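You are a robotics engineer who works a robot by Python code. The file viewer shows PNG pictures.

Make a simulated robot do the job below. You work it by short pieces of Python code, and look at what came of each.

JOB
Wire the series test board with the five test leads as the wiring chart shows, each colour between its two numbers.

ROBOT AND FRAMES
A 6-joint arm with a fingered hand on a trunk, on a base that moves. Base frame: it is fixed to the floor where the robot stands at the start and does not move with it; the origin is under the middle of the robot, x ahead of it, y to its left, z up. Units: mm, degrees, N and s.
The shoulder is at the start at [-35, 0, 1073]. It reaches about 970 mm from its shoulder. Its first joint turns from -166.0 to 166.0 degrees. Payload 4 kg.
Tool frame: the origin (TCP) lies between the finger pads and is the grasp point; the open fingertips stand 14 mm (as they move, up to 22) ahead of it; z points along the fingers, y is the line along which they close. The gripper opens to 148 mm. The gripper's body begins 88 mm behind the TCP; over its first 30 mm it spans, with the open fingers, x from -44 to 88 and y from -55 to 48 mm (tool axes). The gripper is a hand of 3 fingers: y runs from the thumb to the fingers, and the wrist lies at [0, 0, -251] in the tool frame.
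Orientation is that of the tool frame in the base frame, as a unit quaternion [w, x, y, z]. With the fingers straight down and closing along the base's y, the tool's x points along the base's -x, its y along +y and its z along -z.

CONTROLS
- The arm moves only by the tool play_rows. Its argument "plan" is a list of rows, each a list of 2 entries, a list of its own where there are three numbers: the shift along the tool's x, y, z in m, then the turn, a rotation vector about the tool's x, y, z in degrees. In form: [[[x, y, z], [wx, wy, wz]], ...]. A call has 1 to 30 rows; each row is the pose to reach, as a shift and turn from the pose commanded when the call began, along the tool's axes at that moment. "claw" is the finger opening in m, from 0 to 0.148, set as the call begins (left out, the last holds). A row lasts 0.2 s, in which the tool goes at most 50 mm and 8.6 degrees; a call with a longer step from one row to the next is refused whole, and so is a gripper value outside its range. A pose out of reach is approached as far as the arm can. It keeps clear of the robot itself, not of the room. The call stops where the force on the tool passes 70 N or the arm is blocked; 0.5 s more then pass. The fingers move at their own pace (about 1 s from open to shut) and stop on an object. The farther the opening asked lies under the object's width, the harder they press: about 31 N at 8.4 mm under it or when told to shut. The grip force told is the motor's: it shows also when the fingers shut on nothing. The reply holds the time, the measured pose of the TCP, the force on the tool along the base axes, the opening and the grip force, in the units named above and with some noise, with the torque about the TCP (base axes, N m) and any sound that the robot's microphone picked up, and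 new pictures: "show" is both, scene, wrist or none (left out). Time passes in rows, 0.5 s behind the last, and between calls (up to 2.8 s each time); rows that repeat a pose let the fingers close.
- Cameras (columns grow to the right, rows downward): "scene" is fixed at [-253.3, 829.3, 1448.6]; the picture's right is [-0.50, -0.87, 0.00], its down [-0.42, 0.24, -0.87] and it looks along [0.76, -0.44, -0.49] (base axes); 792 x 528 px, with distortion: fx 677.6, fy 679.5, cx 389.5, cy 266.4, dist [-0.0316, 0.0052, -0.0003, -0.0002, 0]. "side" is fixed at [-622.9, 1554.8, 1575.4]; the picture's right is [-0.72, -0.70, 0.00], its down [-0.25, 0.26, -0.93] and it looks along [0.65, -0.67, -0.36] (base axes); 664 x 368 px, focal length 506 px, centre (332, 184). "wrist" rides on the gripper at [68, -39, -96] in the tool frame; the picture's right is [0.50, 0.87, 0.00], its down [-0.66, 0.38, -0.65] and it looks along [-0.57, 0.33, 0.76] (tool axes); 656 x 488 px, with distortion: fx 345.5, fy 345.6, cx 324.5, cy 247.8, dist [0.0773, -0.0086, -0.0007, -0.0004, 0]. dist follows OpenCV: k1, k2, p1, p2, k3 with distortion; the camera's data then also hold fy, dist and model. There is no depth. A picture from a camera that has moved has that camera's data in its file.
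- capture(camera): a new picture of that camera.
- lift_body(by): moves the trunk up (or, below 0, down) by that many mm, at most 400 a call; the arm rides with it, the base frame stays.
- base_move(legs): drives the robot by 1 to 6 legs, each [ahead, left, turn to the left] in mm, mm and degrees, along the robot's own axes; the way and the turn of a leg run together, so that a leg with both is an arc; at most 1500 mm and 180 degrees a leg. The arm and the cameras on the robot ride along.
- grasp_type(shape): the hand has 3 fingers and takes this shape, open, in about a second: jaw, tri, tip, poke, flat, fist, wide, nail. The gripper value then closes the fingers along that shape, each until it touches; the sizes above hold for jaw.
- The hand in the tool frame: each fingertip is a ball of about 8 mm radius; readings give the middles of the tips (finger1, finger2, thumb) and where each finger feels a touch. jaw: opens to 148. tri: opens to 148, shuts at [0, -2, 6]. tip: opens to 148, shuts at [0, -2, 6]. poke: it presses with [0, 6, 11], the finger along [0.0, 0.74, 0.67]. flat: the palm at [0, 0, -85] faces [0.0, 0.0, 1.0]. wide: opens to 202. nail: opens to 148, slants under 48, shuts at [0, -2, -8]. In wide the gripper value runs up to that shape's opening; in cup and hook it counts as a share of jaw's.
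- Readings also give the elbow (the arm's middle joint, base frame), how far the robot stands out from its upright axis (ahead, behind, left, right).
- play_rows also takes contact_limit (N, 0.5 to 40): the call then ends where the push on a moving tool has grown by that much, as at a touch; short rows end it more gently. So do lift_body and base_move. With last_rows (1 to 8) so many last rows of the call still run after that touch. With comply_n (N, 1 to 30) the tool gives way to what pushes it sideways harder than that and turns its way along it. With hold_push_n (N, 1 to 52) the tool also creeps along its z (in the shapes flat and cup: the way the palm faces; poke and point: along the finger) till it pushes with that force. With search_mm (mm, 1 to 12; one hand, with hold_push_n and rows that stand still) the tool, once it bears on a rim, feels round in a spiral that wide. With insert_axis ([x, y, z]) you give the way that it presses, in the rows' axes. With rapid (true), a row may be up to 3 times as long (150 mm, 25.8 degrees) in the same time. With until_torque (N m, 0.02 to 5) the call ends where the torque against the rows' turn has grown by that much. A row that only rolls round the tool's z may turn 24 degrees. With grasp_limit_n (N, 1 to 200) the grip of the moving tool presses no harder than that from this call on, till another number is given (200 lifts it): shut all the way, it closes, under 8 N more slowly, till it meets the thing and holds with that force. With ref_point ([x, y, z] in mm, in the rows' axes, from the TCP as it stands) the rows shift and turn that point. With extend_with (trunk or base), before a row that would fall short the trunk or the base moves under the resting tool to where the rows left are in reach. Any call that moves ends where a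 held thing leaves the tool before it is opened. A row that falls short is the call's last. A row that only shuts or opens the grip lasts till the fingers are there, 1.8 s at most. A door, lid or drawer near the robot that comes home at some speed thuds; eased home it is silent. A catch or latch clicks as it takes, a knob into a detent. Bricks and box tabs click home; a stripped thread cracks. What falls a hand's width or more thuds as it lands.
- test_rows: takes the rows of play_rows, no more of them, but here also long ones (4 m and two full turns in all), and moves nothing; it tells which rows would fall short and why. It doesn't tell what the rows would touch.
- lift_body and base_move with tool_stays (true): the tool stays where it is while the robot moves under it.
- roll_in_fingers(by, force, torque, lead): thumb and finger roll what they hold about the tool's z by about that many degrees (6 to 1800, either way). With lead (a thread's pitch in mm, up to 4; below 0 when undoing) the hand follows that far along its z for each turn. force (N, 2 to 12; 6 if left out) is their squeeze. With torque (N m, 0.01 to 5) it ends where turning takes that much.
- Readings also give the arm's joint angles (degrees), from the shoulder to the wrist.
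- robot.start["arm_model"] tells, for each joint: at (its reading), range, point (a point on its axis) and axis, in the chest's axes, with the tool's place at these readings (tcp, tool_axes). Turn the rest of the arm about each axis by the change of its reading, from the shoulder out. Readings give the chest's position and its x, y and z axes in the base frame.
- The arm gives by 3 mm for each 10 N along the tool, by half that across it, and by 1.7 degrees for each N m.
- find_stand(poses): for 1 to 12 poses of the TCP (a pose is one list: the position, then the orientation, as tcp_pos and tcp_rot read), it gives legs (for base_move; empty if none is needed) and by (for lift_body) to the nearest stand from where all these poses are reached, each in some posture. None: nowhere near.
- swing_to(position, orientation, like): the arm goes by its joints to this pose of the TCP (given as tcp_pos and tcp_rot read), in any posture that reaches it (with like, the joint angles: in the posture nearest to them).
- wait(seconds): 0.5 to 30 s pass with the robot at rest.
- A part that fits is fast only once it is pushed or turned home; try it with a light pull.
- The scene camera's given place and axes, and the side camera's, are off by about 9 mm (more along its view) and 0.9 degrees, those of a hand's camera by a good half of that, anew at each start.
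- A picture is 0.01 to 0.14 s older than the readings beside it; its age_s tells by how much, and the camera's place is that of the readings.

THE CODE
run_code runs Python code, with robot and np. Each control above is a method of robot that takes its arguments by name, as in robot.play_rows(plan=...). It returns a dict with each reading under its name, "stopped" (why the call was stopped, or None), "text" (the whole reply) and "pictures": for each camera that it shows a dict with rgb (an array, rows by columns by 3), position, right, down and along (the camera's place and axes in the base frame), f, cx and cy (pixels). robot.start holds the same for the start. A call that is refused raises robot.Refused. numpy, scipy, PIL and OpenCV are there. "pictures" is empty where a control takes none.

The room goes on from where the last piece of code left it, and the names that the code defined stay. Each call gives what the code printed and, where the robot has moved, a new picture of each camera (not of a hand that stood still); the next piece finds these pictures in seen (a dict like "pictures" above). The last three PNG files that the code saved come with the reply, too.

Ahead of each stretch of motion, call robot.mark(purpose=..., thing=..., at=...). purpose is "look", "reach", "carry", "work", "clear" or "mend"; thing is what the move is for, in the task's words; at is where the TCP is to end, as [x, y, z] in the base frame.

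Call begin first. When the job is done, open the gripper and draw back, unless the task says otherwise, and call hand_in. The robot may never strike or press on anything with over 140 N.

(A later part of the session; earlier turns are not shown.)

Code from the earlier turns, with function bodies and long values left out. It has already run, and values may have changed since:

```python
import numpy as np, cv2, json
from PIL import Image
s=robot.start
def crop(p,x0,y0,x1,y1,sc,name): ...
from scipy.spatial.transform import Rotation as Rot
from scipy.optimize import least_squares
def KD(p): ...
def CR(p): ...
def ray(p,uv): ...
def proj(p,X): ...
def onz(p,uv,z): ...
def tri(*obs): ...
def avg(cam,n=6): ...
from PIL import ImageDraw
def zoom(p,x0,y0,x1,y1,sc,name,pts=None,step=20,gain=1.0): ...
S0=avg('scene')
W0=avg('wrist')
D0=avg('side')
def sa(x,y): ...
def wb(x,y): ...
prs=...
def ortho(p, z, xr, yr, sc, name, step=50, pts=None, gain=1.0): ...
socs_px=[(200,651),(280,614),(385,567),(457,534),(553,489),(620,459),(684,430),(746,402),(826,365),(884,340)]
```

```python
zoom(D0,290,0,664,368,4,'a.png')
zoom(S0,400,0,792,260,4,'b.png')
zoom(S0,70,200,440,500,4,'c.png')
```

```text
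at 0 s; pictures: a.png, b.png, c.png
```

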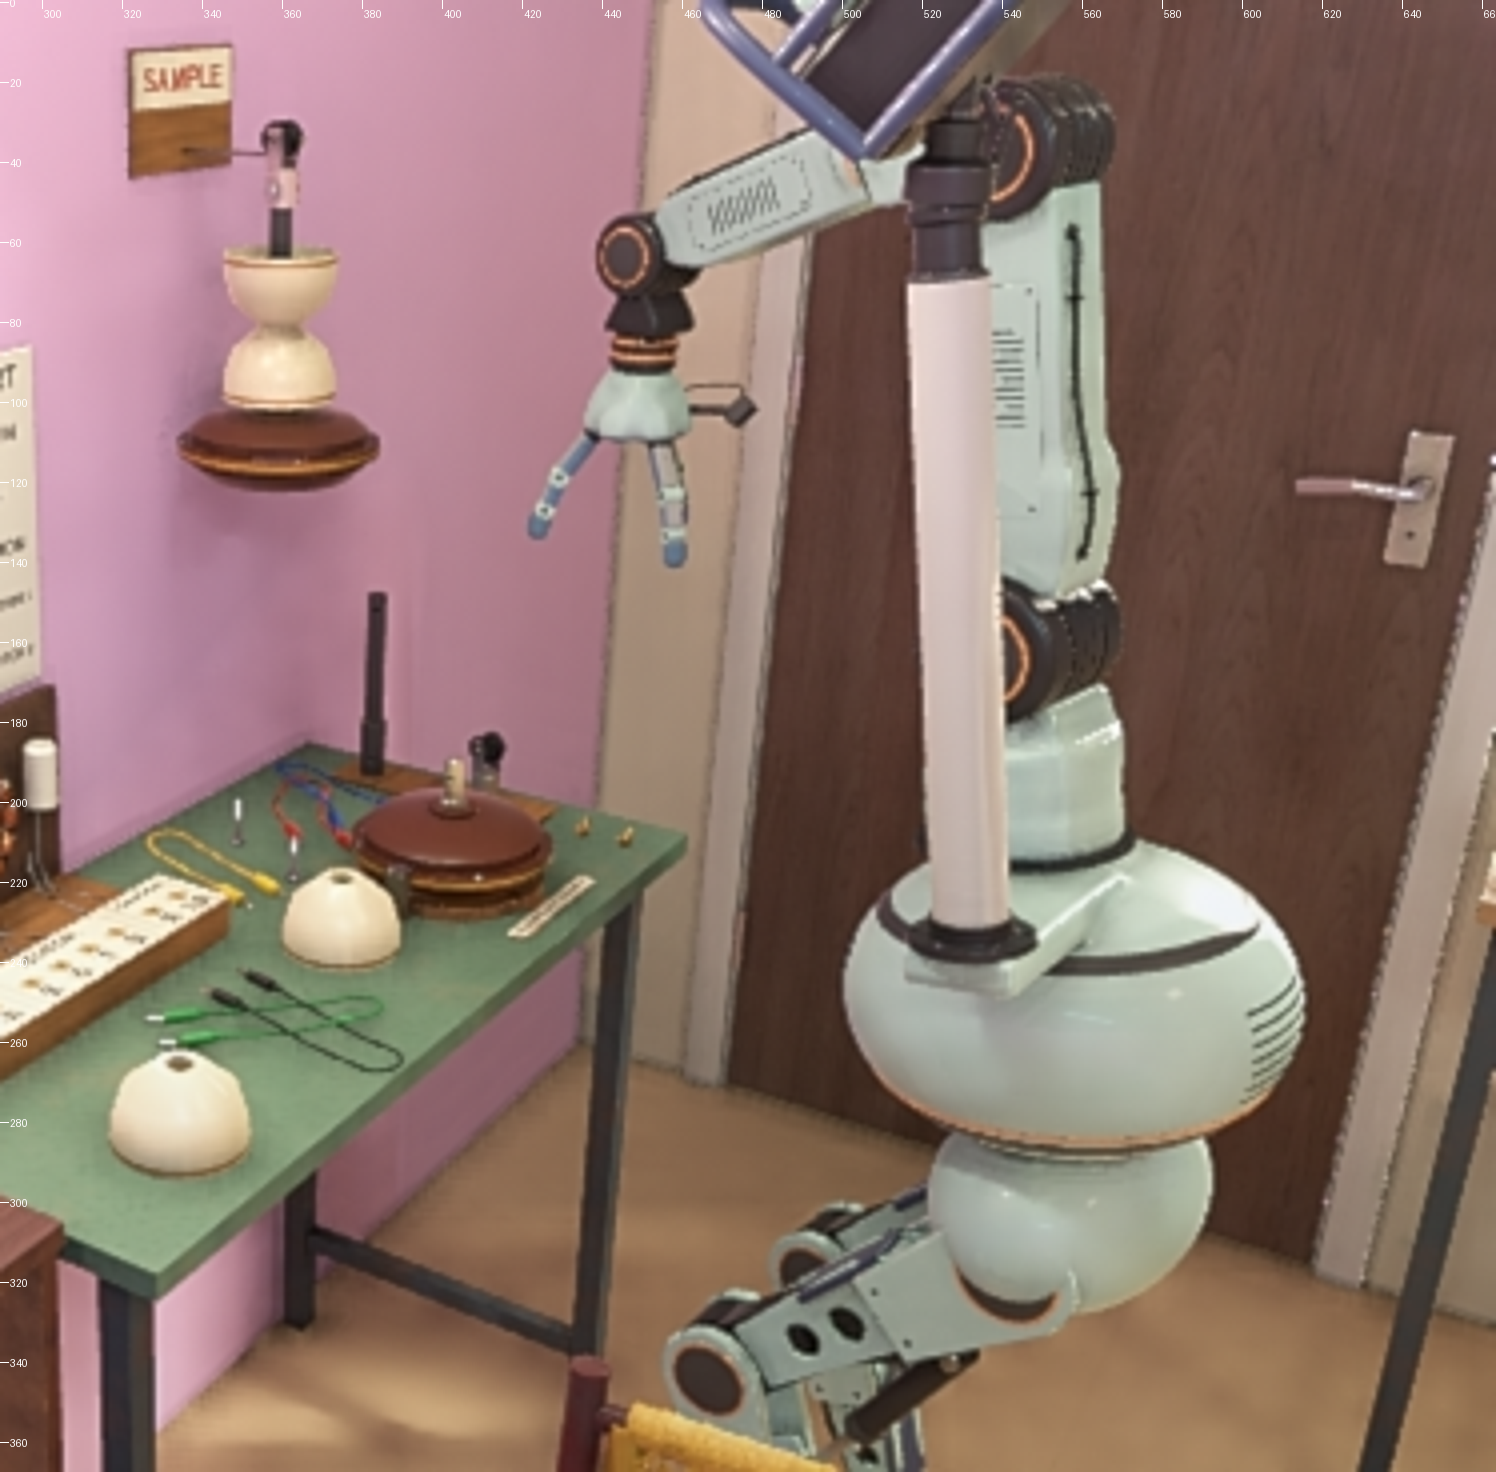

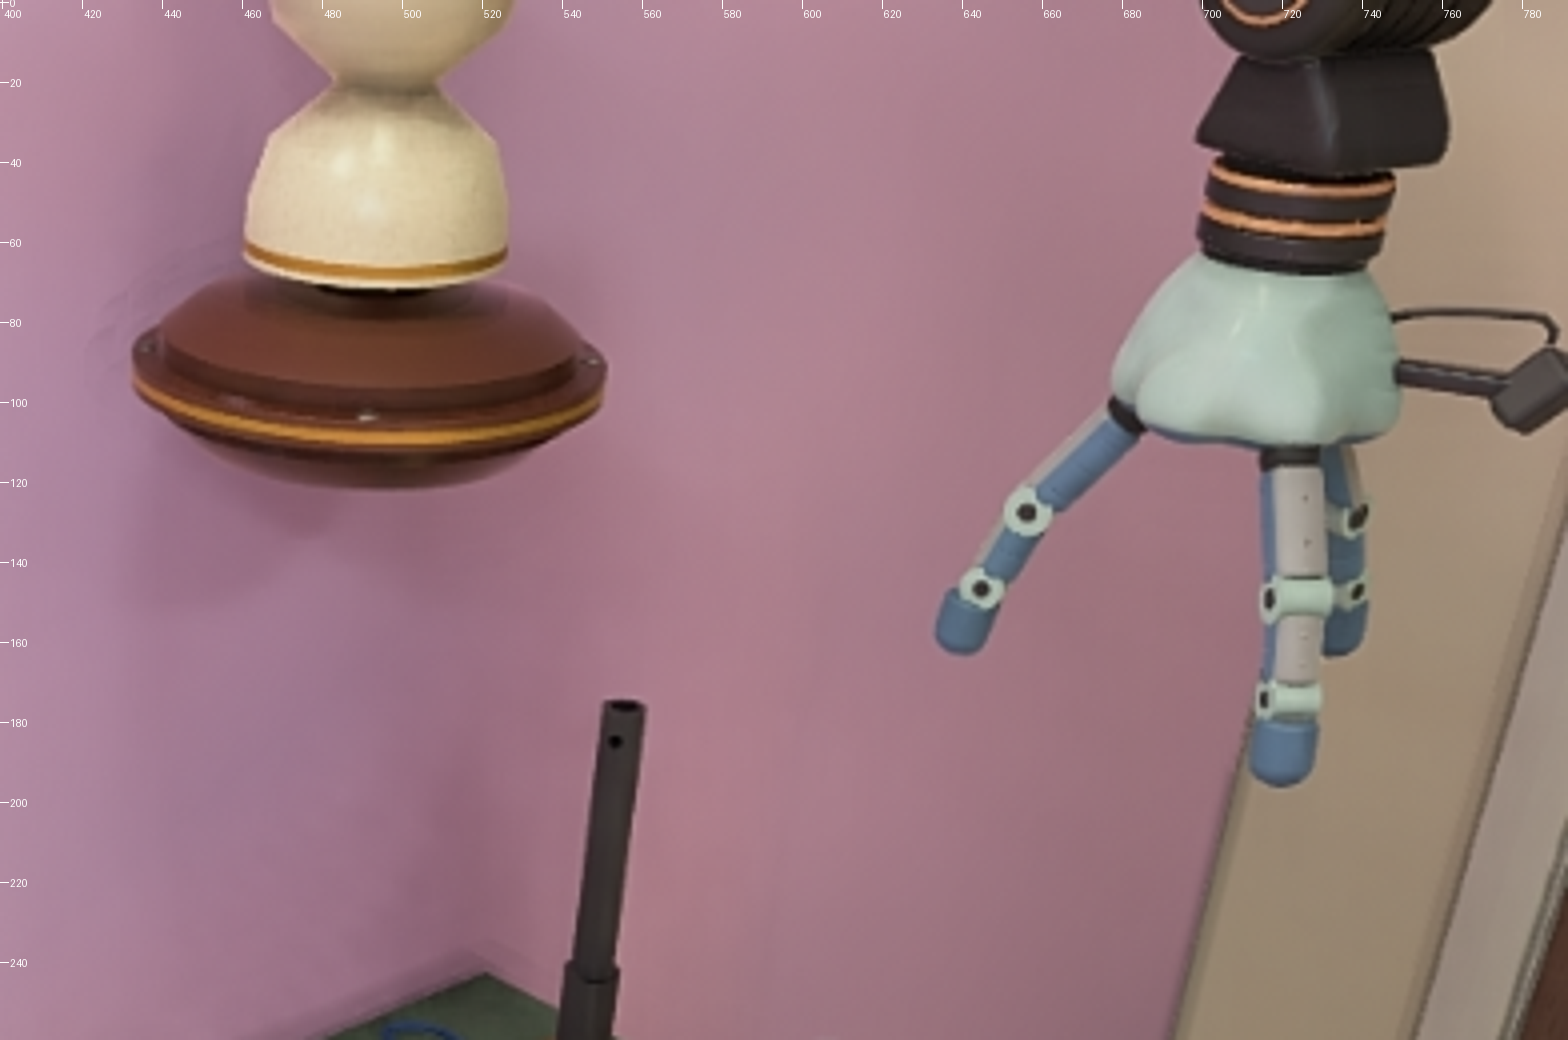

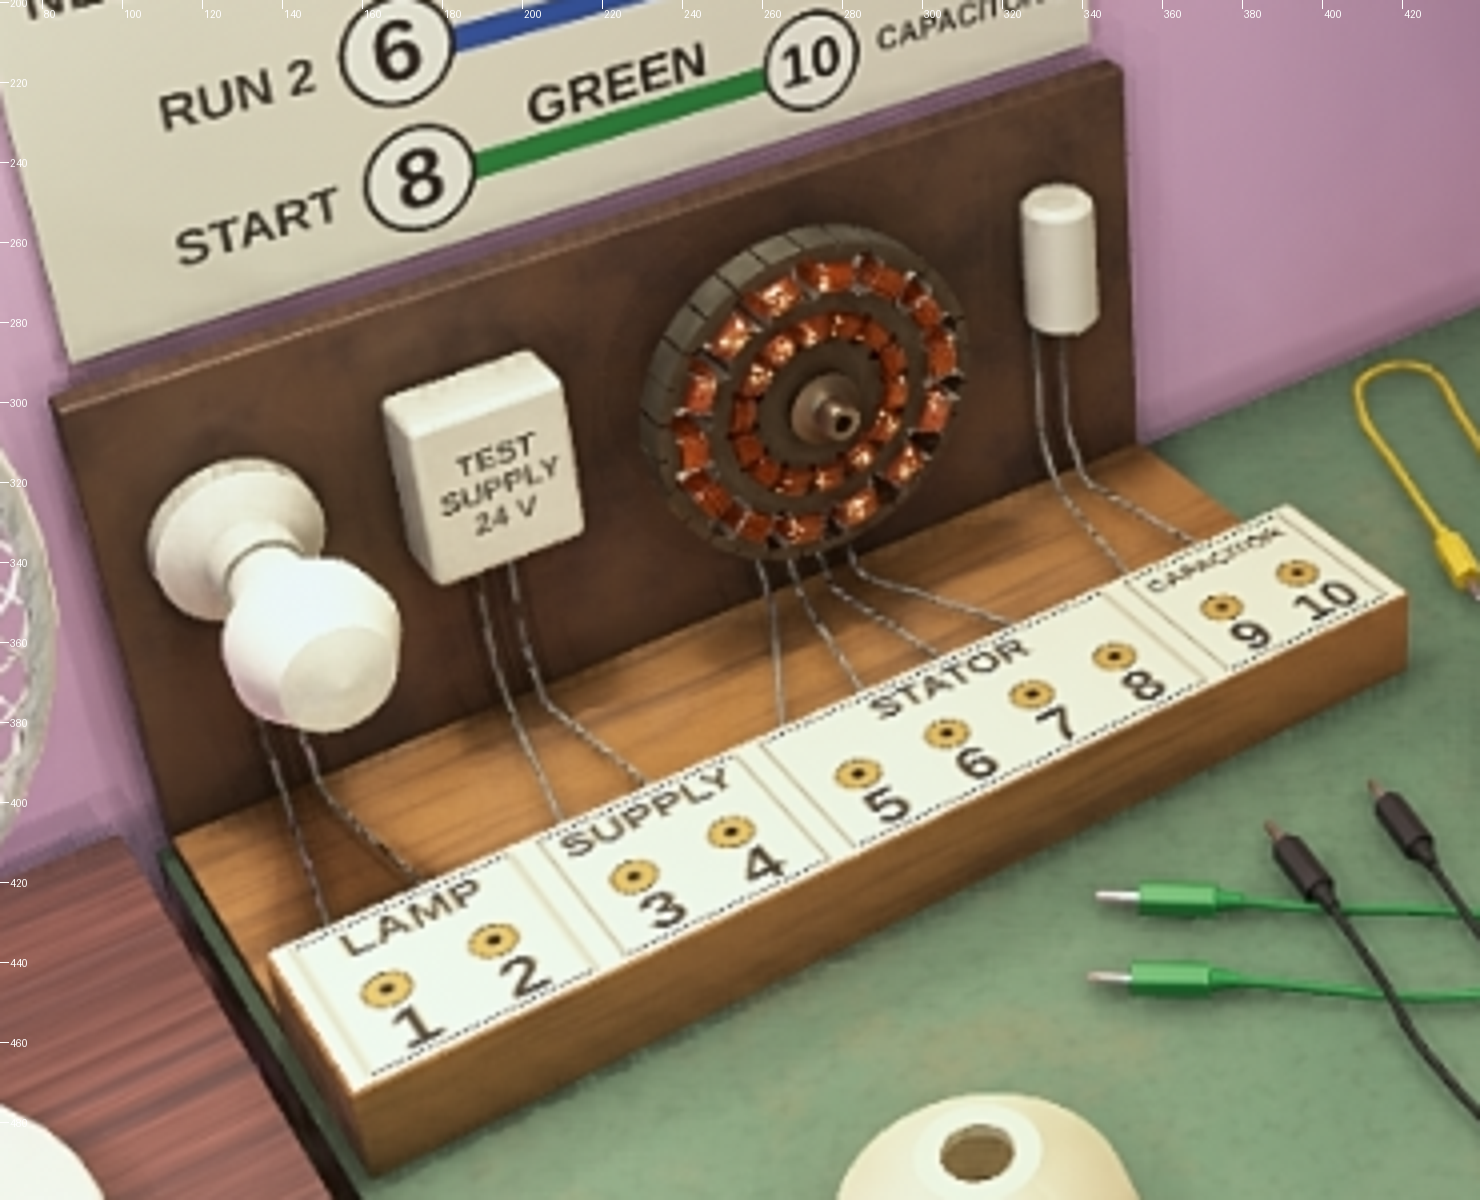

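```python
def TR(r):
    q=r['tcp_rot']; return np.array(r['tcp_pos'],float),Rot.from_quat([q[1],q[2],q[3],q[0]]).as_matrix()
P0,R0=TR(s)
tips=[P0+R0@np.array(t) for t in s['fingertips']]
print(tips)
def dz(x,y): return (160+x/5-.5,100+y/5-.5)
def d4(x,y): return (290+x/4-.5,y/4-.5)
def s4(x,y): return (400+x/4-.5,y/4-.5)
def c4(x,y): return (70+x/4-.5,200+y/4-.5)
sS=[c4(*q) for q in [(386,989),(493,940),(633,876),(731,831),(857,773),(946,733),(1031,693),(1114,656),(1221,607),(1297,572)]]
sD=[dz(*q) for q in [(497,843),(540,819),(597,783),(636,760),(688,730),(725,708),(760,686),(794,665),(840,638),(873,619)]]
obs={}
for i in range(10): obs['s%d'%(i+1)]={'S':sS[i],'D':sD[i]}
for k,(a,b) in prs.items():
    obs.setdefault(k,{'S':sa(*a)})['W']=wb(*b)
obs['tablecorner']['D']=dz(1037,428); obs['dome']['D']=dz(1077,595); obs['shaft']['D']=dz(1217,452)
obs['rodtop']={'S':s4(624,706),'D':d4(377,595),'W':wb(67,653)}
obs['dome2']={'S':sa(643,775),'D':dz(875,829)}
obs['tfr']={'S':(710,336),'D':dz(1508,543)}
obs['chartTR']={'S':(334.5,24),'D':d4(31,346)}
obs['chartTL']={'S':(30,66.5),'D':dz(212,43)}
obs['backTR']={'S':c4(1123,68),'D':dz(718,360)}
obs['fanneck']={'S':s4(386,88),'D':d4(280,327)}
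obs['fanL']={'S':s4(370,375),'D':d4(278,446)}
fixed={'f1':(tips[0],{'S':s4(1283,752),'D':d4(675,553)}),'f2':(tips[1],{'S':s4(962,628),'D':d4(538,526)})}
cams={'S':S0,'D':D0,'W':W0}
def pert(p,x):
    q=dict(p); Rm=Rot.from_rotvec(np.radians(x[3:6])).as_matrix()@CR(p)
    q['position']=np.array(p['position'])+x[:3]; q['right'],q['down'],q['along']=Rm.T; return q
names=list(obs); X0=np.array([tri(*[(cams[c],uv) for c,uv in obs[n].items()])[0] for n in names])
def res(x):
    cs={c:pert(cams[c],x[6*i:6*i+6]) for i,c in enumerate('SDW')}; X=x[18:].reshape(-1,3); r=[]
    for n,P in zip(names,X):
        for c,uv in obs[n].items(): r+=list((proj(cs[c],P)-uv)/(0.6 if not n.startswith('fan') else 2))
    for n,(P,o) in fixed.items():
        for c,uv in o.items(): r+=list((proj(cs[c],P)-uv)/1.0)
    for i,k in enumerate((1,1,.55)): r+=list(x[6*i:6*i+3]/(6*k))+list(x[6*i+3:6*i+6]/(.55*k))
    zs=[X[names.index('s%d'%i)][2] for i in range(1,11)]; r+=list((np.array(zs)-np.mean(zs))/.2)
    zs=[X[names.index(n)][2] for n in('ytip1','ytip2','rtip','k1','k2')]; r+=list((np.array(zs)-np.mean(zs))/1.)
    r.append((X[names.index('tfr')][2]-X[names.index('tablecorner')][2])/1)
    return np.array(r)
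o=least_squares(res,np.r_[np.zeros(18),X0.ravel()],loss='soft_l1')
print(o.x[:18].reshape(3,6),np.std(o.fun))
for n,P in zip(names,o.x[18:].reshape(-1,3)): print(n,P)
Sc,Dc,Wc=[pert(cams[c],o.x[6*i:6*i+6]) for i,c in enumerate('SDW')]
for z in(400,600,750,850,950): print('chair post',onz(Dc,d4(590,1365),z),onz(Dc,d4(840,1470),z))
```

```text
[array([ 273.19,    5.5 , 1080.54]), array([ 414.99,    5.8 , 1080.56]), array([ 344.39, -117.4 , 1080.7 ])]
[[-5.51 -2.15 -3.79  0.28  0.12  0.59]
 [ 2.06  1.46 -1.84  0.01 -0.46  0.06]
 [ 5.88  1.82 -0.78  0.04  0.21 -0.45]] 0.3995897180471655
s1 [465.16 763.71 798.3 ]
s2 [470.59 726.36 798.29]
s3 [478.27 674.86 798.3 ]
s4 [483.92 637.16 798.29]
s5 [491.4  586.23 798.29]
s6 [496.53 548.71 798.29]
s7 [502.06 511.29 798.31]
s8 [507.34 473.5  798.3 ]
s9 [515.31 421.76 798.27]
s10 [520.79 384.13 798.3 ]
ytip1 [507.46 303.42 763.53]
ytip2 [497.99 264.37 763.3 ]
rtip [567.5  162.64 763.31]
k1 [428.35 448.79 763.69]
k2 [429.88 402.21 763.41]
tablecorner [753.62 -72.54 757.24]
bolt1 [620.74 194.08 759.71]
bolt2 [525.22 222.62 758.78]
shaft [414.94 122.53 881.44]
dome [402.96 298.25 823.3 ]
platecorner [487.96 351.84 797.14]
platec2 [565.16 363.75 797.47]
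rodtop [636.29 -34.55 962.89]
dome2 [279.62 629.73 826.76]
tfr [ 311.66 -135.31  757.18]
chartTR [ 687.68  389.52 1267.49]
chartTL [ 628.98  804.49 1266.99]
backTR [686.   375.36 953.07]
fanneck [ 612.05  151.   1262.08]
fanL [ 616.49  145.85 1149.31]
chair post [157.14 230.08 400.  ] [-68.3  201.06 400.  ]
chair post [ 24.56 456.09 600.  ] [-162.46  432.01  600.  ]
chair post [-74.88 625.6  750.  ] [-233.09  605.23  750.  ]
chair post [-141.17  738.6   850.  ] [-280.17  720.71  850.  ]
chair post [-207.47  851.61  950.  ] [-327.25  836.19  950.  ]
at 0 s; pictures: none, as the robot has not moved
```

```python
AM=s['arm_model']; AT=np.array(AM['at']); PT=np.array(AM['point']); AX=np.array(AM['axis']); RG=np.array(AM['range'])
TA=np.array(AM['tool_axes']).T; u_,_,v_=np.linalg.svd(TA); TA=u_@v_
def chest(r): 
    M=np.array(r['chest axes']).T; u,_,vt=np.linalg.svd(M); return np.array(r['chest position']),u@vt
def fk(q,ch):
    Rm=np.eye(3);t=np.zeros(3);pts=[]
    for i in range(7):
        pts.append(Rm@PT[i]+t)
        if i==2: continue
        Ri=Rot.from_rotvec(np.radians(q[i]-AT[i])*AX[i]/np.linalg.norm(AX[i])).as_matrix()
        t=Rm@(PT[i]-Ri@PT[i])+t; Rm=Rm@Ri
    c,C=ch
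    return c+C@(Rm@np.array(AM['tcp'])+t),C@Rm@TA,[c+C@p for p in pts]
IDX=[0,1,3,4,5,6]
def ik(P,Rm,q0,ch):
    q=np.array(q0,float)
    def f(x):
        q[IDX]=x;p,r,_=fk(q,ch)
        return np.r_[p-P,200*Rot.from_matrix(r@Rm.T).as_rotvec()]
    o=least_squares(f,q[IDX].copy(),method='lm'); q[IDX]=o.x
    return q.copy(),float(np.linalg.norm(o.fun))
def quat(Rm):
    q=Rot.from_matrix(Rm).as_quat(); return [float(q[3]),float(q[0]),float(q[1]),float(q[2])]
UP=np.array([0,0,1.])
def hv(az): return np.array([np.cos(np.radians(az)),np.sin(np.radians(az)),0])
def Rpick(az,th):
    a=hv(az);c,s_=np.cos(np.radians(th)),np.sin(np.radians(th))
    z=s_*a-c*UP;y=-(c*a+s_*UP);return np.array([np.cross(y,z),y,z]).T
def Rins(azh,th):
    h=hv(azh);c,s_=np.cos(np.radians(th)),np.sin(np.radians(th))
    z=-s_*UP-c*h;y=-(-c*UP+s_*h);return np.array([np.cross(y,z),y,z]).T
SOC={i:o.x[18:].reshape(-1,3)[names.index('s%d'%i)].copy() for i in range(1,11)}
ch0=chest(s)
print(fk(AT,ch0)[0])
for dy in (150,200,250):
    ch=(ch0[0]+[0,dy,0],ch0[1]); print('dy',dy)
    for nm,P,Rm,q0 in [('s1',SOC[1]+[0,0,20],Rins(188,55),[-50,30,0,60,0,40,0]),('s3',SOC[3]+[0,0,20],Rins(188,55),[-50,30,0,60,0,40,0]),('s7',SOC[7]+[0,0,20],Rins(188,55),[-40,30,0,60,0,40,0]),('s10',SOC[10]+[0,0,20],Rins(188,55),[-20,30,0,60,0,40,0]),
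      ('black',[395,449,765],Rpick(0,50),[-40,20,0,110,60,30,-170]),('green',[407,492,765],Rpick(58,50),[-20,20,0,110,-60,30,-170]),
      ('yellow',[536,298,765],Rpick(169,22),[0,50,0,40,0,80,0]),('red',[596,142,765],Rpick(145,0),[0,50,0,40,0,80,0]),('blue',[562,26,765],Rpick(174,0),[0,50,0,40,0,80,0])]:
        q,e=ik(np.array(P,float),Rm,q0,ch); pts=fk(q,ch)[2]
        print(nm,q.round(0),round(e,1),'elbow',pts[3].round(),'wrist',pts[5].round())
```

```text
[ 344.03  -35.7  1085.72]
dy 150
s1 [-59.  68.   0.  45. -48.  48.  77.] 0.0 elbow [ 168.  458. 1147.] wrist [ 323.  744. 1024.]
s3 [-54.  54.   0.  72. -60.  36.  90.] 0.0 elbow [ 188.  412. 1224.] wrist [ 336.  655. 1024.]
s7 [-41.  41.   0.  99. -88.  23. 112.] 0.0 elbow [ 213.  327. 1293.] wrist [ 360.  491. 1024.]
s10 [-27.  34.   0. 112.  59. -17. -45.] 0.0 elbow [ 227.  261. 1319.] wrist [ 378.  364. 1024.]
black [ -49.   47.    0.  123.   54.  -53. -189.] 0.0 elbow [ 196.  375. 1266.] wrist [203. 449. 926.]
green [ -27.   44.    0.  123.  -30.  -44. -182.] 0.0 elbow [ 260.  278. 1267.] wrist [305. 329. 926.]
yellow [-11.  62.   0.  52.   6.  77.  20.] 0.0 elbow [ 326.  216. 1157.] wrist [628. 280. 997.]
red [ 1. 52.  0. 70.  0. 48. 34.] 0.0 elbow [ 313.  146. 1217.] wrist [ 596.  142. 1016.]
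blue [12. 49.  0. 77.  3. 45. -7.] 0.0 elbow [ 299.   87. 1235.] wrist [ 562.   26. 1016.]
dy 200
s1 [-56.  59.   0.  63. -56.  41.  87.] 0.0 elbow [ 178.  482. 1201.] wrist [ 323.  744. 1024.]
s3 [-51.  49.   0.  83. -69.  32.  98.] 0.0 elbow [ 194.  437. 1254.] wrist [ 336.  655. 1024.]
s7 [ -36.   37.    0.  106. -281.  -21.  302.] 0.0 elbow [ 216.  352. 1308.] wrist [ 360.  491. 1024.]
s10 [-22.  32.   0. 116.  42. -16. -32.] 0.0 elbow [ 228.  285. 1327.] wrist [ 378.  364. 1024.]
black [ -44.   45.    0.  130.   46.  -56. -184.] 0.0 elbow [ 213.  402. 1271.] wrist [203. 449. 926.]
green [ -20.   43.    0.  127.  -37.  -47. -183.] 0.0 elbow [ 270.  296. 1270.] wrist [305. 329. 926.]
yellow [-7. 60.  0. 56.  6. 76. 16.] 0.0 elbow [ 327.  241. 1167.] wrist [628. 280. 997.]
red [ 5. 52.  0. 69.  1. 49. 29.] 0.0 elbow [ 312.  171. 1215.] wrist [ 596.  142. 1016.]
blue [ 16.  51.   0.  73.   4.  47. -13.] 0.0 elbow [ 298.  112. 1225.] wrist [ 562.   26. 1016.]
dy 250
s1 [-54.  52.   0.  77. -64.  35.  95.] 0.0 elbow [ 184.  507. 1237.] wrist [ 323.  744. 1024.]
s3 [-47.  44.   0.  93. -78.  28. 107.] 0.0 elbow [ 199.  461. 1278.] wrist [ 336.  655. 1024.]
s7 [-31.  34.   0. 112.  64. -19. -47.] 0.0 elbow [ 219.  376. 1320.] wrist [ 360.  491. 1024.]
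s10 [-15.  31.   0. 119.  24. -15. -19.] 0.0 elbow [ 230.  309. 1333.] wrist [ 378.  364. 1024.]
black [ -38.   44.    0.  136.   38.  -60. -180.] 0.0 elbow [ 231.  426. 1272.] wrist [203. 449. 926.]
green [ -12.   43.    0.  129.  -44.  -49. -183.] 0.0 elbow [ 278.  310. 1272.] wrist [305. 329. 926.]
yellow [-3. 59.  0. 58.  5. 75. 12.] 0.0 elbow [ 328.  265. 1172.] wrist [628. 280. 997.]
red [10. 53.  0. 67.  2. 50. 24.] 0.0 elbow [ 312.  195. 1209.] wrist [ 596.  142. 1016.]
blue [ 21.  53.   0.  68.   4.  50. -17.] 0.0 elbow [ 296.  136. 1211.] wrist [ 562.   26. 1016.]
at 0 s; pictures: none, as the robot has not moved
```

```python
from scipy.spatial.transform import Slerp
from scipy.interpolate import PchipInterpolator
ST={'r':s,'P':P0.copy(),'R':R0.copy()}
LOG=[]
def upd(r,P=None,Rm=None):
    ST['r']=r; p,rm=TR(r)
    if P is not None and r.get('stopped') is None and np.linalg.norm(P-p)<4: ST['P'],ST['R']=np.array(P,float),Rm
    else: ST['P'],ST['R']=p,rm
    LOG.append({k:v for k,v in r.items() if k!='pictures'}); return r
def dense(wps,P=None,Rm=None,smooth=True):
    P=ST['P'] if P is None else P; Rm=ST['R'] if Rm is None else Rm
    Ps=np.array([P]+[np.array(w[0],float) for w in wps]); Rs=[Rm]
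    for w in wps: Rs.append(Rs[-1] if w[1] is None else w[1])
    t=np.linspace(0,len(wps),len(wps)*200+1); k=np.arange(len(Ps))
    Pd=np.array([np.interp(t,k,Ps[:,i]) for i in range(3)]).T
    Qd=Slerp(k,Rot.from_matrix(np.array(Rs)))(t).as_quat()
    for i in range(1,len(Qd)):
        if Qd[i]@Qd[i-1]<0: Qd[i]*=-1
    if smooth and len(wps)>1:
        from scipy.ndimage import uniform_filter1d
        def sm(A,w=81):
            B=np.r_[2*A[0]-A[w:0:-1],A,2*A[-1]-A[-2:-w-2:-1]]; return uniform_filter1d(B,w,axis=0)[w:-w]
        Pd=sm(Pd);Qd=sm(Qd)
    return Pd,Rot.from_quat(Qd)
def path(wps,v=40,w=7.5,P=None,Rm=None,smooth=True,ease=True):
    Pd,Rd=dense(wps,P,Rm,smooth)
    ds=np.maximum(np.linalg.norm(np.diff(Pd,axis=0),axis=1)/v,np.degrees((Rd[1:]*Rd[:-1].inv()).magnitude())/w)+1e-9
    S=np.r_[0,np.cumsum(ds)]; L=S[-1]
    n=int(np.ceil(L))+(2 if ease else 0); n=max(n,1)
    st=np.ones(n)
    if ease and n>=4: st[0]=st[-1]=.35; st[1]=st[-2]=.75
    elif ease and n==3: st[0]=st[-1]=.6
    ss=np.cumsum(st)/st.sum()*L; ss[-1]=L
    Pp=np.array([np.interp(ss,S,Pd[:,i]) for i in range(3)]).T
    Rr=Slerp(S,Rd)(np.clip(ss,0,L)).as_matrix()
    return list(zip(Pp,Rr))
def rows(poses,P=None,Rm=None):
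    P=ST['P'] if P is None else P; Rm=ST['R'] if Rm is None else Rm
    return [[[float(x) for x in Rm.T@(p-P)/1000],[float(x) for x in np.degrees(Rot.from_matrix(Rm.T@r).as_rotvec())]] for p,r in poses]
def sim(poses,q=None,ch=None,every=3):
    q=np.array(ST['r']['joint angles']) if q is None else q; ch=chest(ST['r']) if ch is None else ch; out=[]
    for i,(p,r) in enumerate(poses):
        qn,e=ik(p,r,q,ch); d=np.abs(qn-q).max(); q=qn; pts=fk(q,ch)[2]; out.append((q,pts))
        bad=(q<RG[:,0]-1e-6).any() or (q>RG[:,1]+1e-6).any() or e>1
        if every and (i%every==0 or i==len(poses)-1 or bad or d>20): print(i,p.round(),q[IDX].round(),'dq%.0f'%d,'el',pts[3].round(),'wr',pts[5].round(),'BAD' if bad else '')
    return out
def brief(r):
    print(' | '.join('%s %s'%(k,r[k]) for k in r if k not in('text','pictures','chest axes','stands out','arm_model','elbow','shape')))
def go(poses,**kw):
    r=None
    while poses:
        n=len(poses) if len(poses)<=30 else min(30,(len(poses)+1)//2)
        part,poses=poses[:n],poses[n:]
        r=robot.play_rows(plan=rows(part),**kw); upd(r,*part[-1]); kw.pop('claw',None)
        if r.get('stopped'): break
    brief(r); return r
def wcam(P,Rm):
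    q=dict(W0); q['position']=P+Rm@WC_t; q['right'],q['down'],q['along']=(Rm@WC_R).T; return q
WC_t=R0.T@(W0['position']-P0); WC_R=R0.T@CR(W0); print(WC_t,WC_R.T)
Pa=np.array([320,190,1090.]);Ra=Rpick(-12,8)
ps=path([(Pa,Ra)]); out=sim(ps)
for X in([24,456,600],[-75,625,750],[-141,738,850],[-141,738,0],[24,456,0],[428,449,763]): print(X,proj(wcam(Pa,Ra),X))
print(robot.test_rows(plan=rows(ps))['text'])
```

```text
[ 69.49 -39.4  -95.16] [[ 0.5   0.87  0.  ]
 [-0.65  0.38 -0.65]
 [-0.57  0.33  0.76]]
0 [ 343.  -28. 1087.] [  5.  -8. 113.   1.  66. -97.] dq1 el [  14.    1. 1445.] wr [ 343.  -27. 1337.] 
3 [ 337.   27. 1088.] [  -6.  -10.  115.   -3.   64. -104.] dq4 el [   2.   -4. 1446.] wr [ 330.   34. 1338.] 
6 [ 331.   87. 1088.] [ -18.  -10.  115.   -7.   63. -111.] dq4 el [   1.  -10. 1446.] wr [ 314.   98. 1338.] 
9 [ 324.  148. 1089.] [ -29.   -9.  115.  -11.   62. -120.] dq4 el [  12.  -10. 1445.] wr [ 297.  158. 1338.] 
12 [ 320.  190. 1090.] [ -36.   -7.  113.  -13.   61. -127.] dq1 el [  23.   -5. 1444.] wr [ 286.  197. 1338.] 
[24, 456, 600] [451.15 246.18]
[-75, 625, 750] [465.38 370.98]
[-141, 738, 850] [476.52 459.31]
[-141, 738, 0] [425.26 222.23]
[24, 456, 0] [421.75 140.55]
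[428, 449, 763] [230.09 221.11]
every row is in reach
fingertips at the last pose, as now bent (base frame): [[266.0, 129.0, 1078.0], [296.0, 268.0, 1078.0], [400.0, 173.0, 1096.0]]
at 0 s; pictures: scene, wrist, side
```

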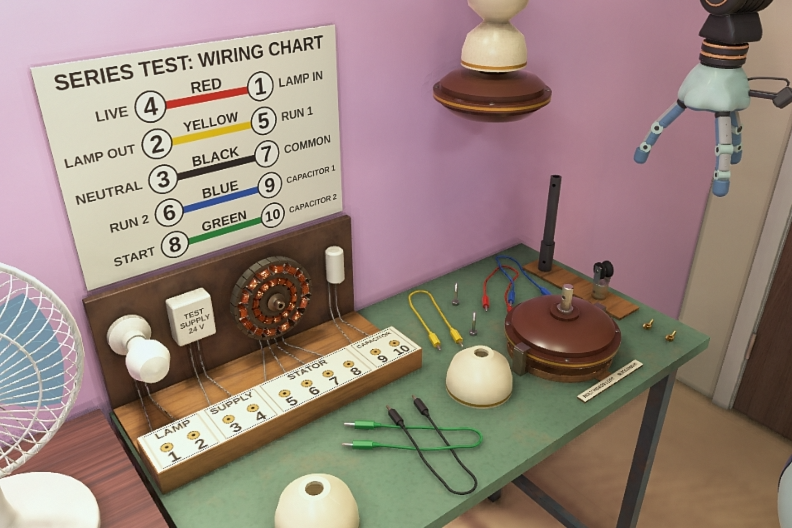

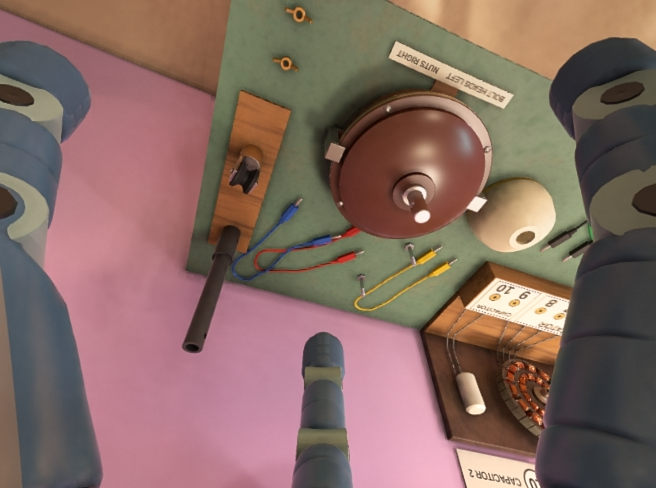

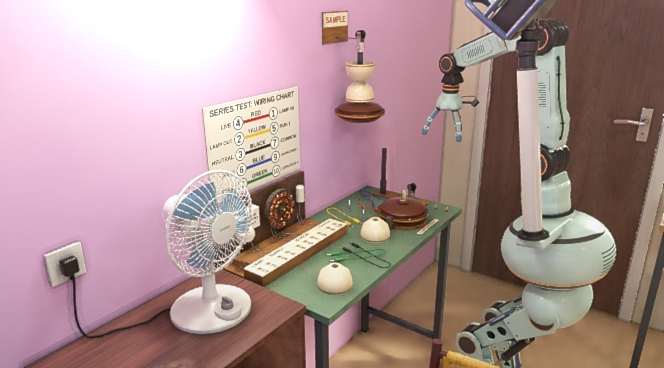

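```python
robot.mark(purpose='reach',thing='black test lead',at=[320,190,1090])
r=go(ps)
W1=avg('wrist',4); zoom(W1,0,0,656,488,2,'a.png',step=50)
print(W1['position'],wcam(*TR(r))['position'])
```

```text
stopped None | time 3.0 | tcp_pos [319.2, 189.5, 1088.3] | tcp_rot [0.043, -0.629, 0.774, -0.057] | ft_force [0.0, -0.5, 0.8] | wrist_torque [0.01, -0.04, -0.01] | width 148.2 | grip_force 0.1 | fingertips [[70.7, 40.7, 6.2], [-71.1, 41.0, 5.9], [-0.5, -82.2, 5.9]] | joint angles [-36.2, -6.8, 0.0, 113.3, -13.6, 60.9, -126.5] | joints allow a turn about the tool's z of [300.0, -40.0] | trunk travel left (down, up) [-225.0, 92.0] | robot x, y, heading [-1.1, -4.2, -0.2] | chest position [-64.1, -0.5, 1076.9]
[ 329.4  119.3 1190. ] [ 329.98  116.77 1188.46]
at 3 s; pictures: scene, wrist, side, a.png
```

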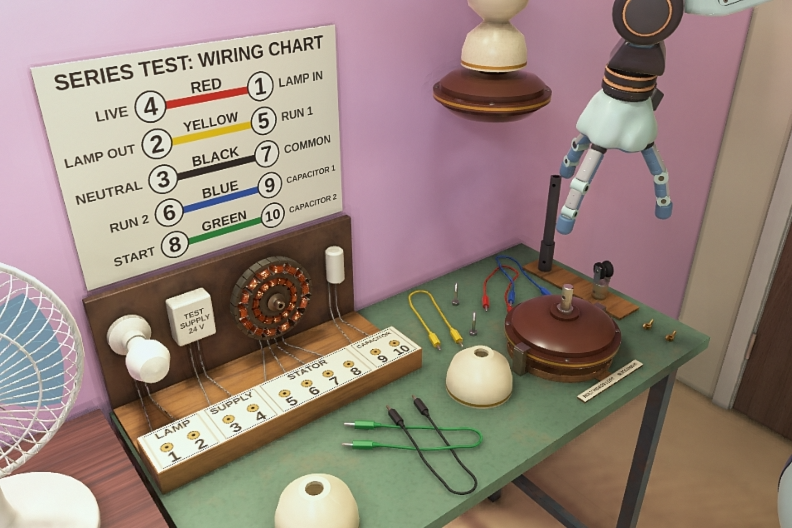

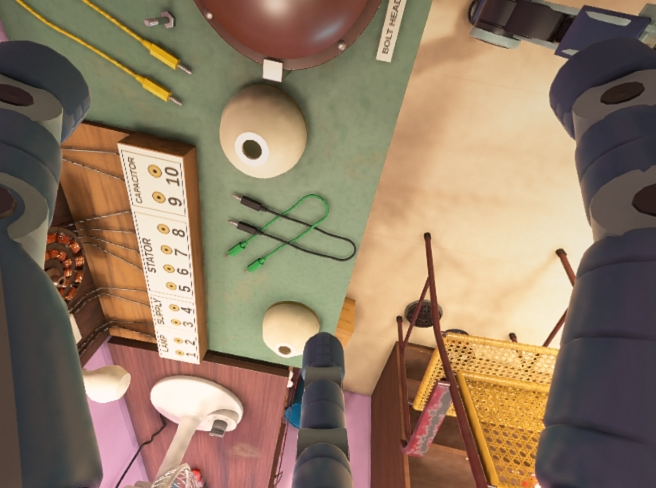

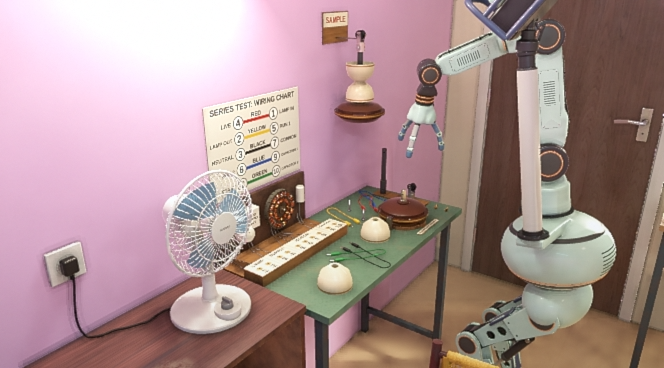

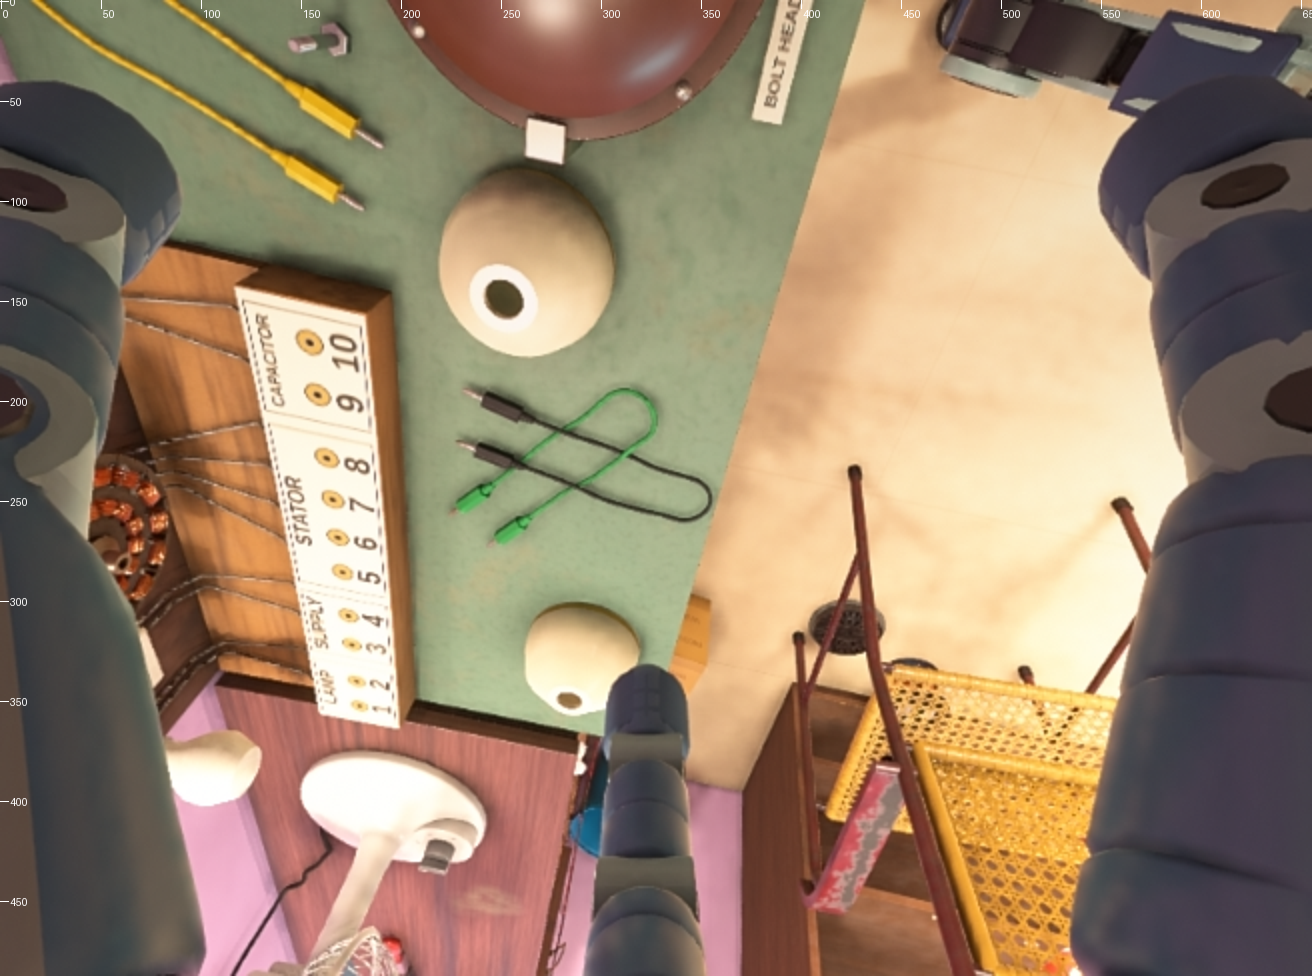

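```python
print('chair feet',onz(W1,(427,235),0),onz(W1,(560,251),0),onz(W1,(399,318),0),onz(W1,(512,335),0))
print('post',[onz(W1,(483,487),z).round() for z in(700,800,900)], 'seat',onz(W1,(445,334),450))
for i in range(5):
    c=robot.capture(camera='wrist'); p=c['pictures']['wrist']
    print([k for k in c if k!='pictures'][:6],c.get('tcp_pos'),c.get('tcp_rot'),p['position'],p['along'])
print(r['text'])
ortho(W1,763,(200,700),(150,800),2.2,'a.png')
zoom(W1,120,20,220,120,10,'b.png',step=10)
```

```text
chair feet [-172.91  782.52    0.  ] [-653.37  658.98    0.  ] [-282.77 1265.48    0.  ] [-789.81 1136.35    0.  ]
post [array([-443., 1132.,  700.]), array([-285.,  925.,  800.]), array([-128.,  719.,  900.])] seat [-202.91  834.24  450.  ]
['stopped', 'text', 'taken'] None None [ 329.4  119.3 1190. ] [-0.1  0.6 -0.8]
['stopped', 'text', 'taken'] None None [ 329.4  119.3 1190. ] [-0.1  0.6 -0.8]
['stopped', 'text', 'taken'] None None [ 329.4  119.3 1190. ] [-0.1  0.6 -0.8]
['stopped', 'text', 'taken'] None None [ 329.4  119.3 1190. ] [-0.1  0.6 -0.8]
['stopped', 'text', 'taken'] None None [ 329.4  119.3 1190. ] [-0.1  0.6 -0.8]
time: 3.0
tcp_pos: [319.2, 189.5, 1088.3]
tcp_rot: [0.043, -0.629, 0.774, -0.057]
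ft_force: [0.0, -0.5, 0.8]
wrist_torque: [0.01, -0.04, -0.01]
width: 148.2
grip_force: 0.1
shape: jaw
fingertips: [[70.7, 40.7, 6.2], [-71.1, 41.0, 5.9], [-0.5, -82.2, 5.9]]
joint angles: [-36.2, -6.8, 0.0, 113.3, -13.6, 60.9, -126.5]
elbow: [22.0, -4.6, 1443.0]
joints allow a turn about the tool's z of: [300.0, -40.0]
trunk travel left (down, up): [-225.0, 92.0]
robot x, y, heading: [-1.1, -4.2, -0.2]
stands out: [411.0, 302.0, 343.0, 260.0]
chest position: [-64.1, -0.5, 1076.9]
chest axes: [[0.9857, 0.0, -0.1687], [0.0, 1.0, 0.0], [0.1687, 0.0, 0.9857]]
at 3 s; pictures: a.png, b.png
```

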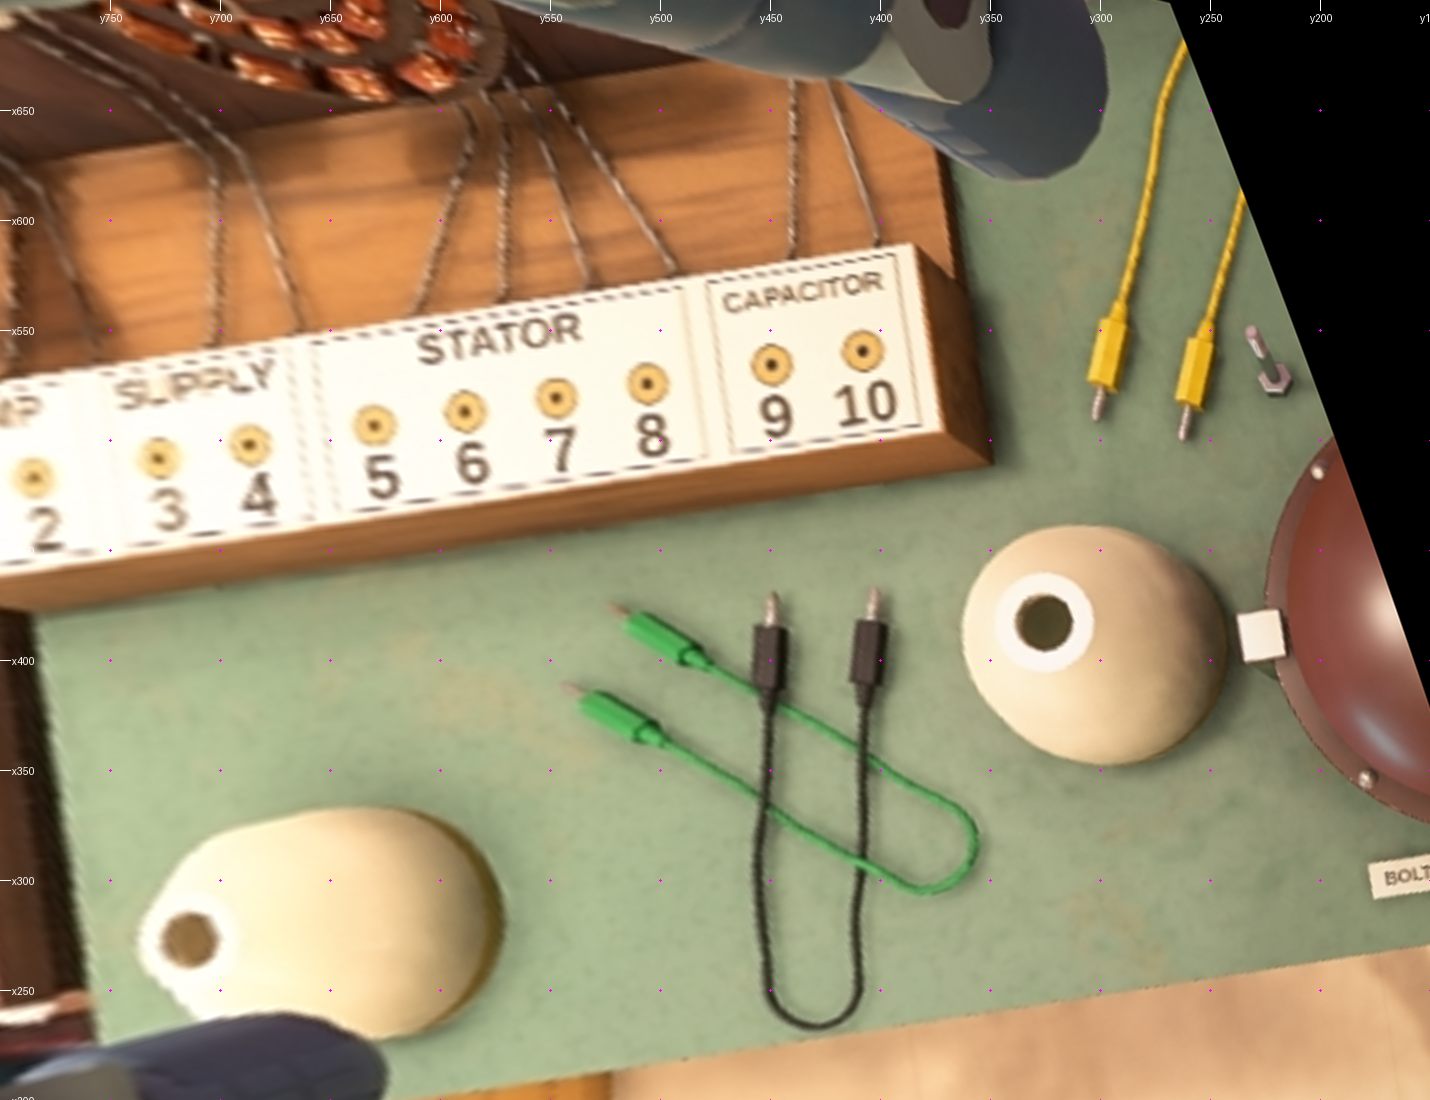

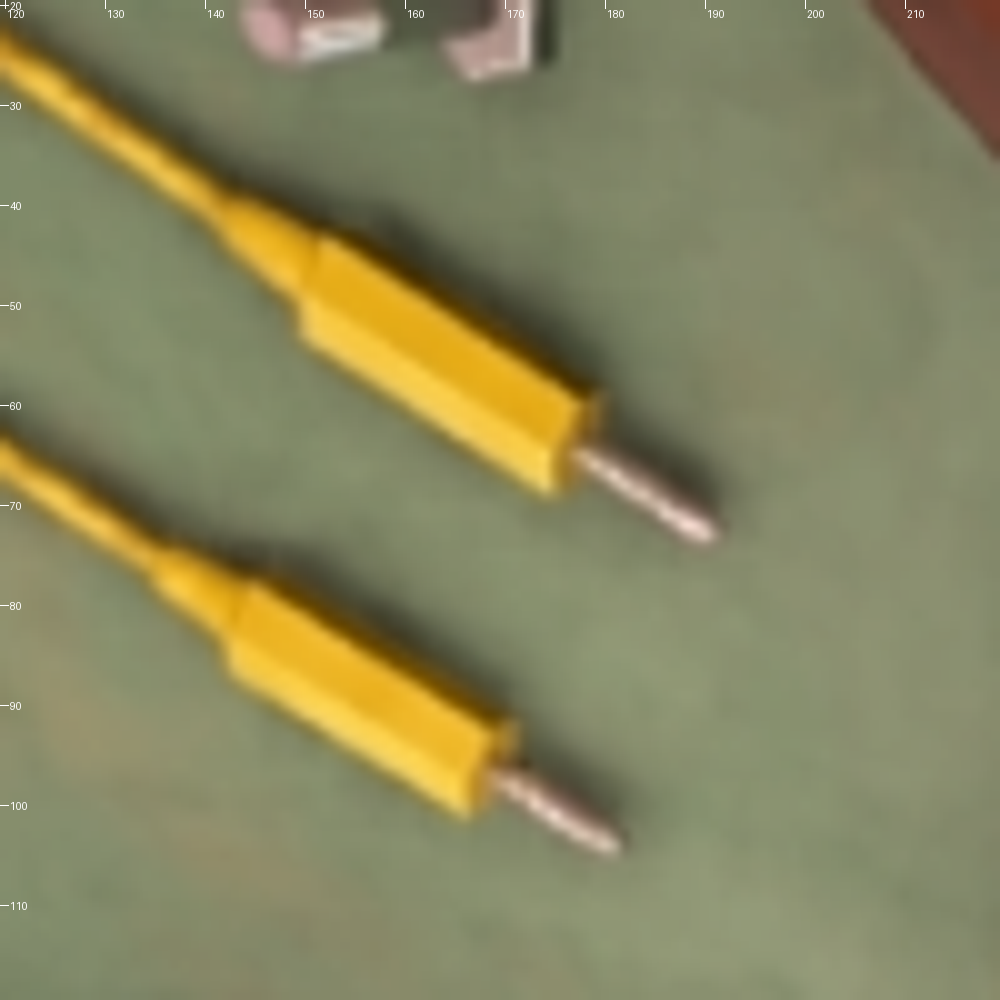

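```python
robot.mark(purpose='reach',thing='black test lead',at=[320,390,940])
r=upd(robot.base_move(legs=[[0,200,0]])); brief(r)
if not r['stopped']:
    r=upd(robot.lift_body(by=-150)); print(r['text'])
W2=avg('wrist',4); zoom(W2,0,0,656,488,2,'a.png',step=50)
```

```text
stopped None | time 5.3 | tcp_pos [319.4, 388.1, 1090.2] | tcp_rot [0.043, -0.627, 0.775, -0.056] | ft_force [0.6, 0.4, 0.4] | wrist_torque [0.01, -0.01, 0.0] | width 148.2 | grip_force 0.1 | fingertips [[70.7, 40.7, 6.2], [-71.1, 41.0, 5.9], [-0.5, -82.2, 5.9]] | joint angles [-36.1, -6.9, 0.0, 113.3, -13.5, 60.9, -126.4] | trunk travel left (down, up) [-225.0, 92.0] | robot x, y, heading [0.9, 197.5, -0.4] | chest position [-63.1, 198.6, 1076.6]
time: 7.7
tcp_pos: [320.3, 387.8, 939.4]
tcp_rot: [0.044, -0.627, 0.775, -0.057]
ft_force: [-0.1, -0.3, -1.4]
wrist_torque: [-0.01, 0.0, 0.03]
width: 148.2
grip_force: 0.1
shape: jaw
fingertips: [[70.7, 40.7, 6.2], [-71.1, 41.0, 5.9], [-0.5, -82.2, 5.9]]
joint angles: [-39.0, -10.5, 0.0, 114.3, -16.5, 61.7, -122.8]
elbow: [34.4, 176.7, 1294.4]
trunk travel left (down, up): [-75.0, 242.0]
robot x, y, heading: [0.8, 197.0, -0.4]
stands out: [411.0, 316.0, 343.0, 260.0]
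chest position: [-56.1, 198.3, 929.1]
chest axes: [[0.9741, -0.0014, -0.2263], [0.0014, 1.0, -0.0001], [0.2263, -0.0003, 0.9741]]
at 8 s; pictures: scene, wrist, side, a.png
```

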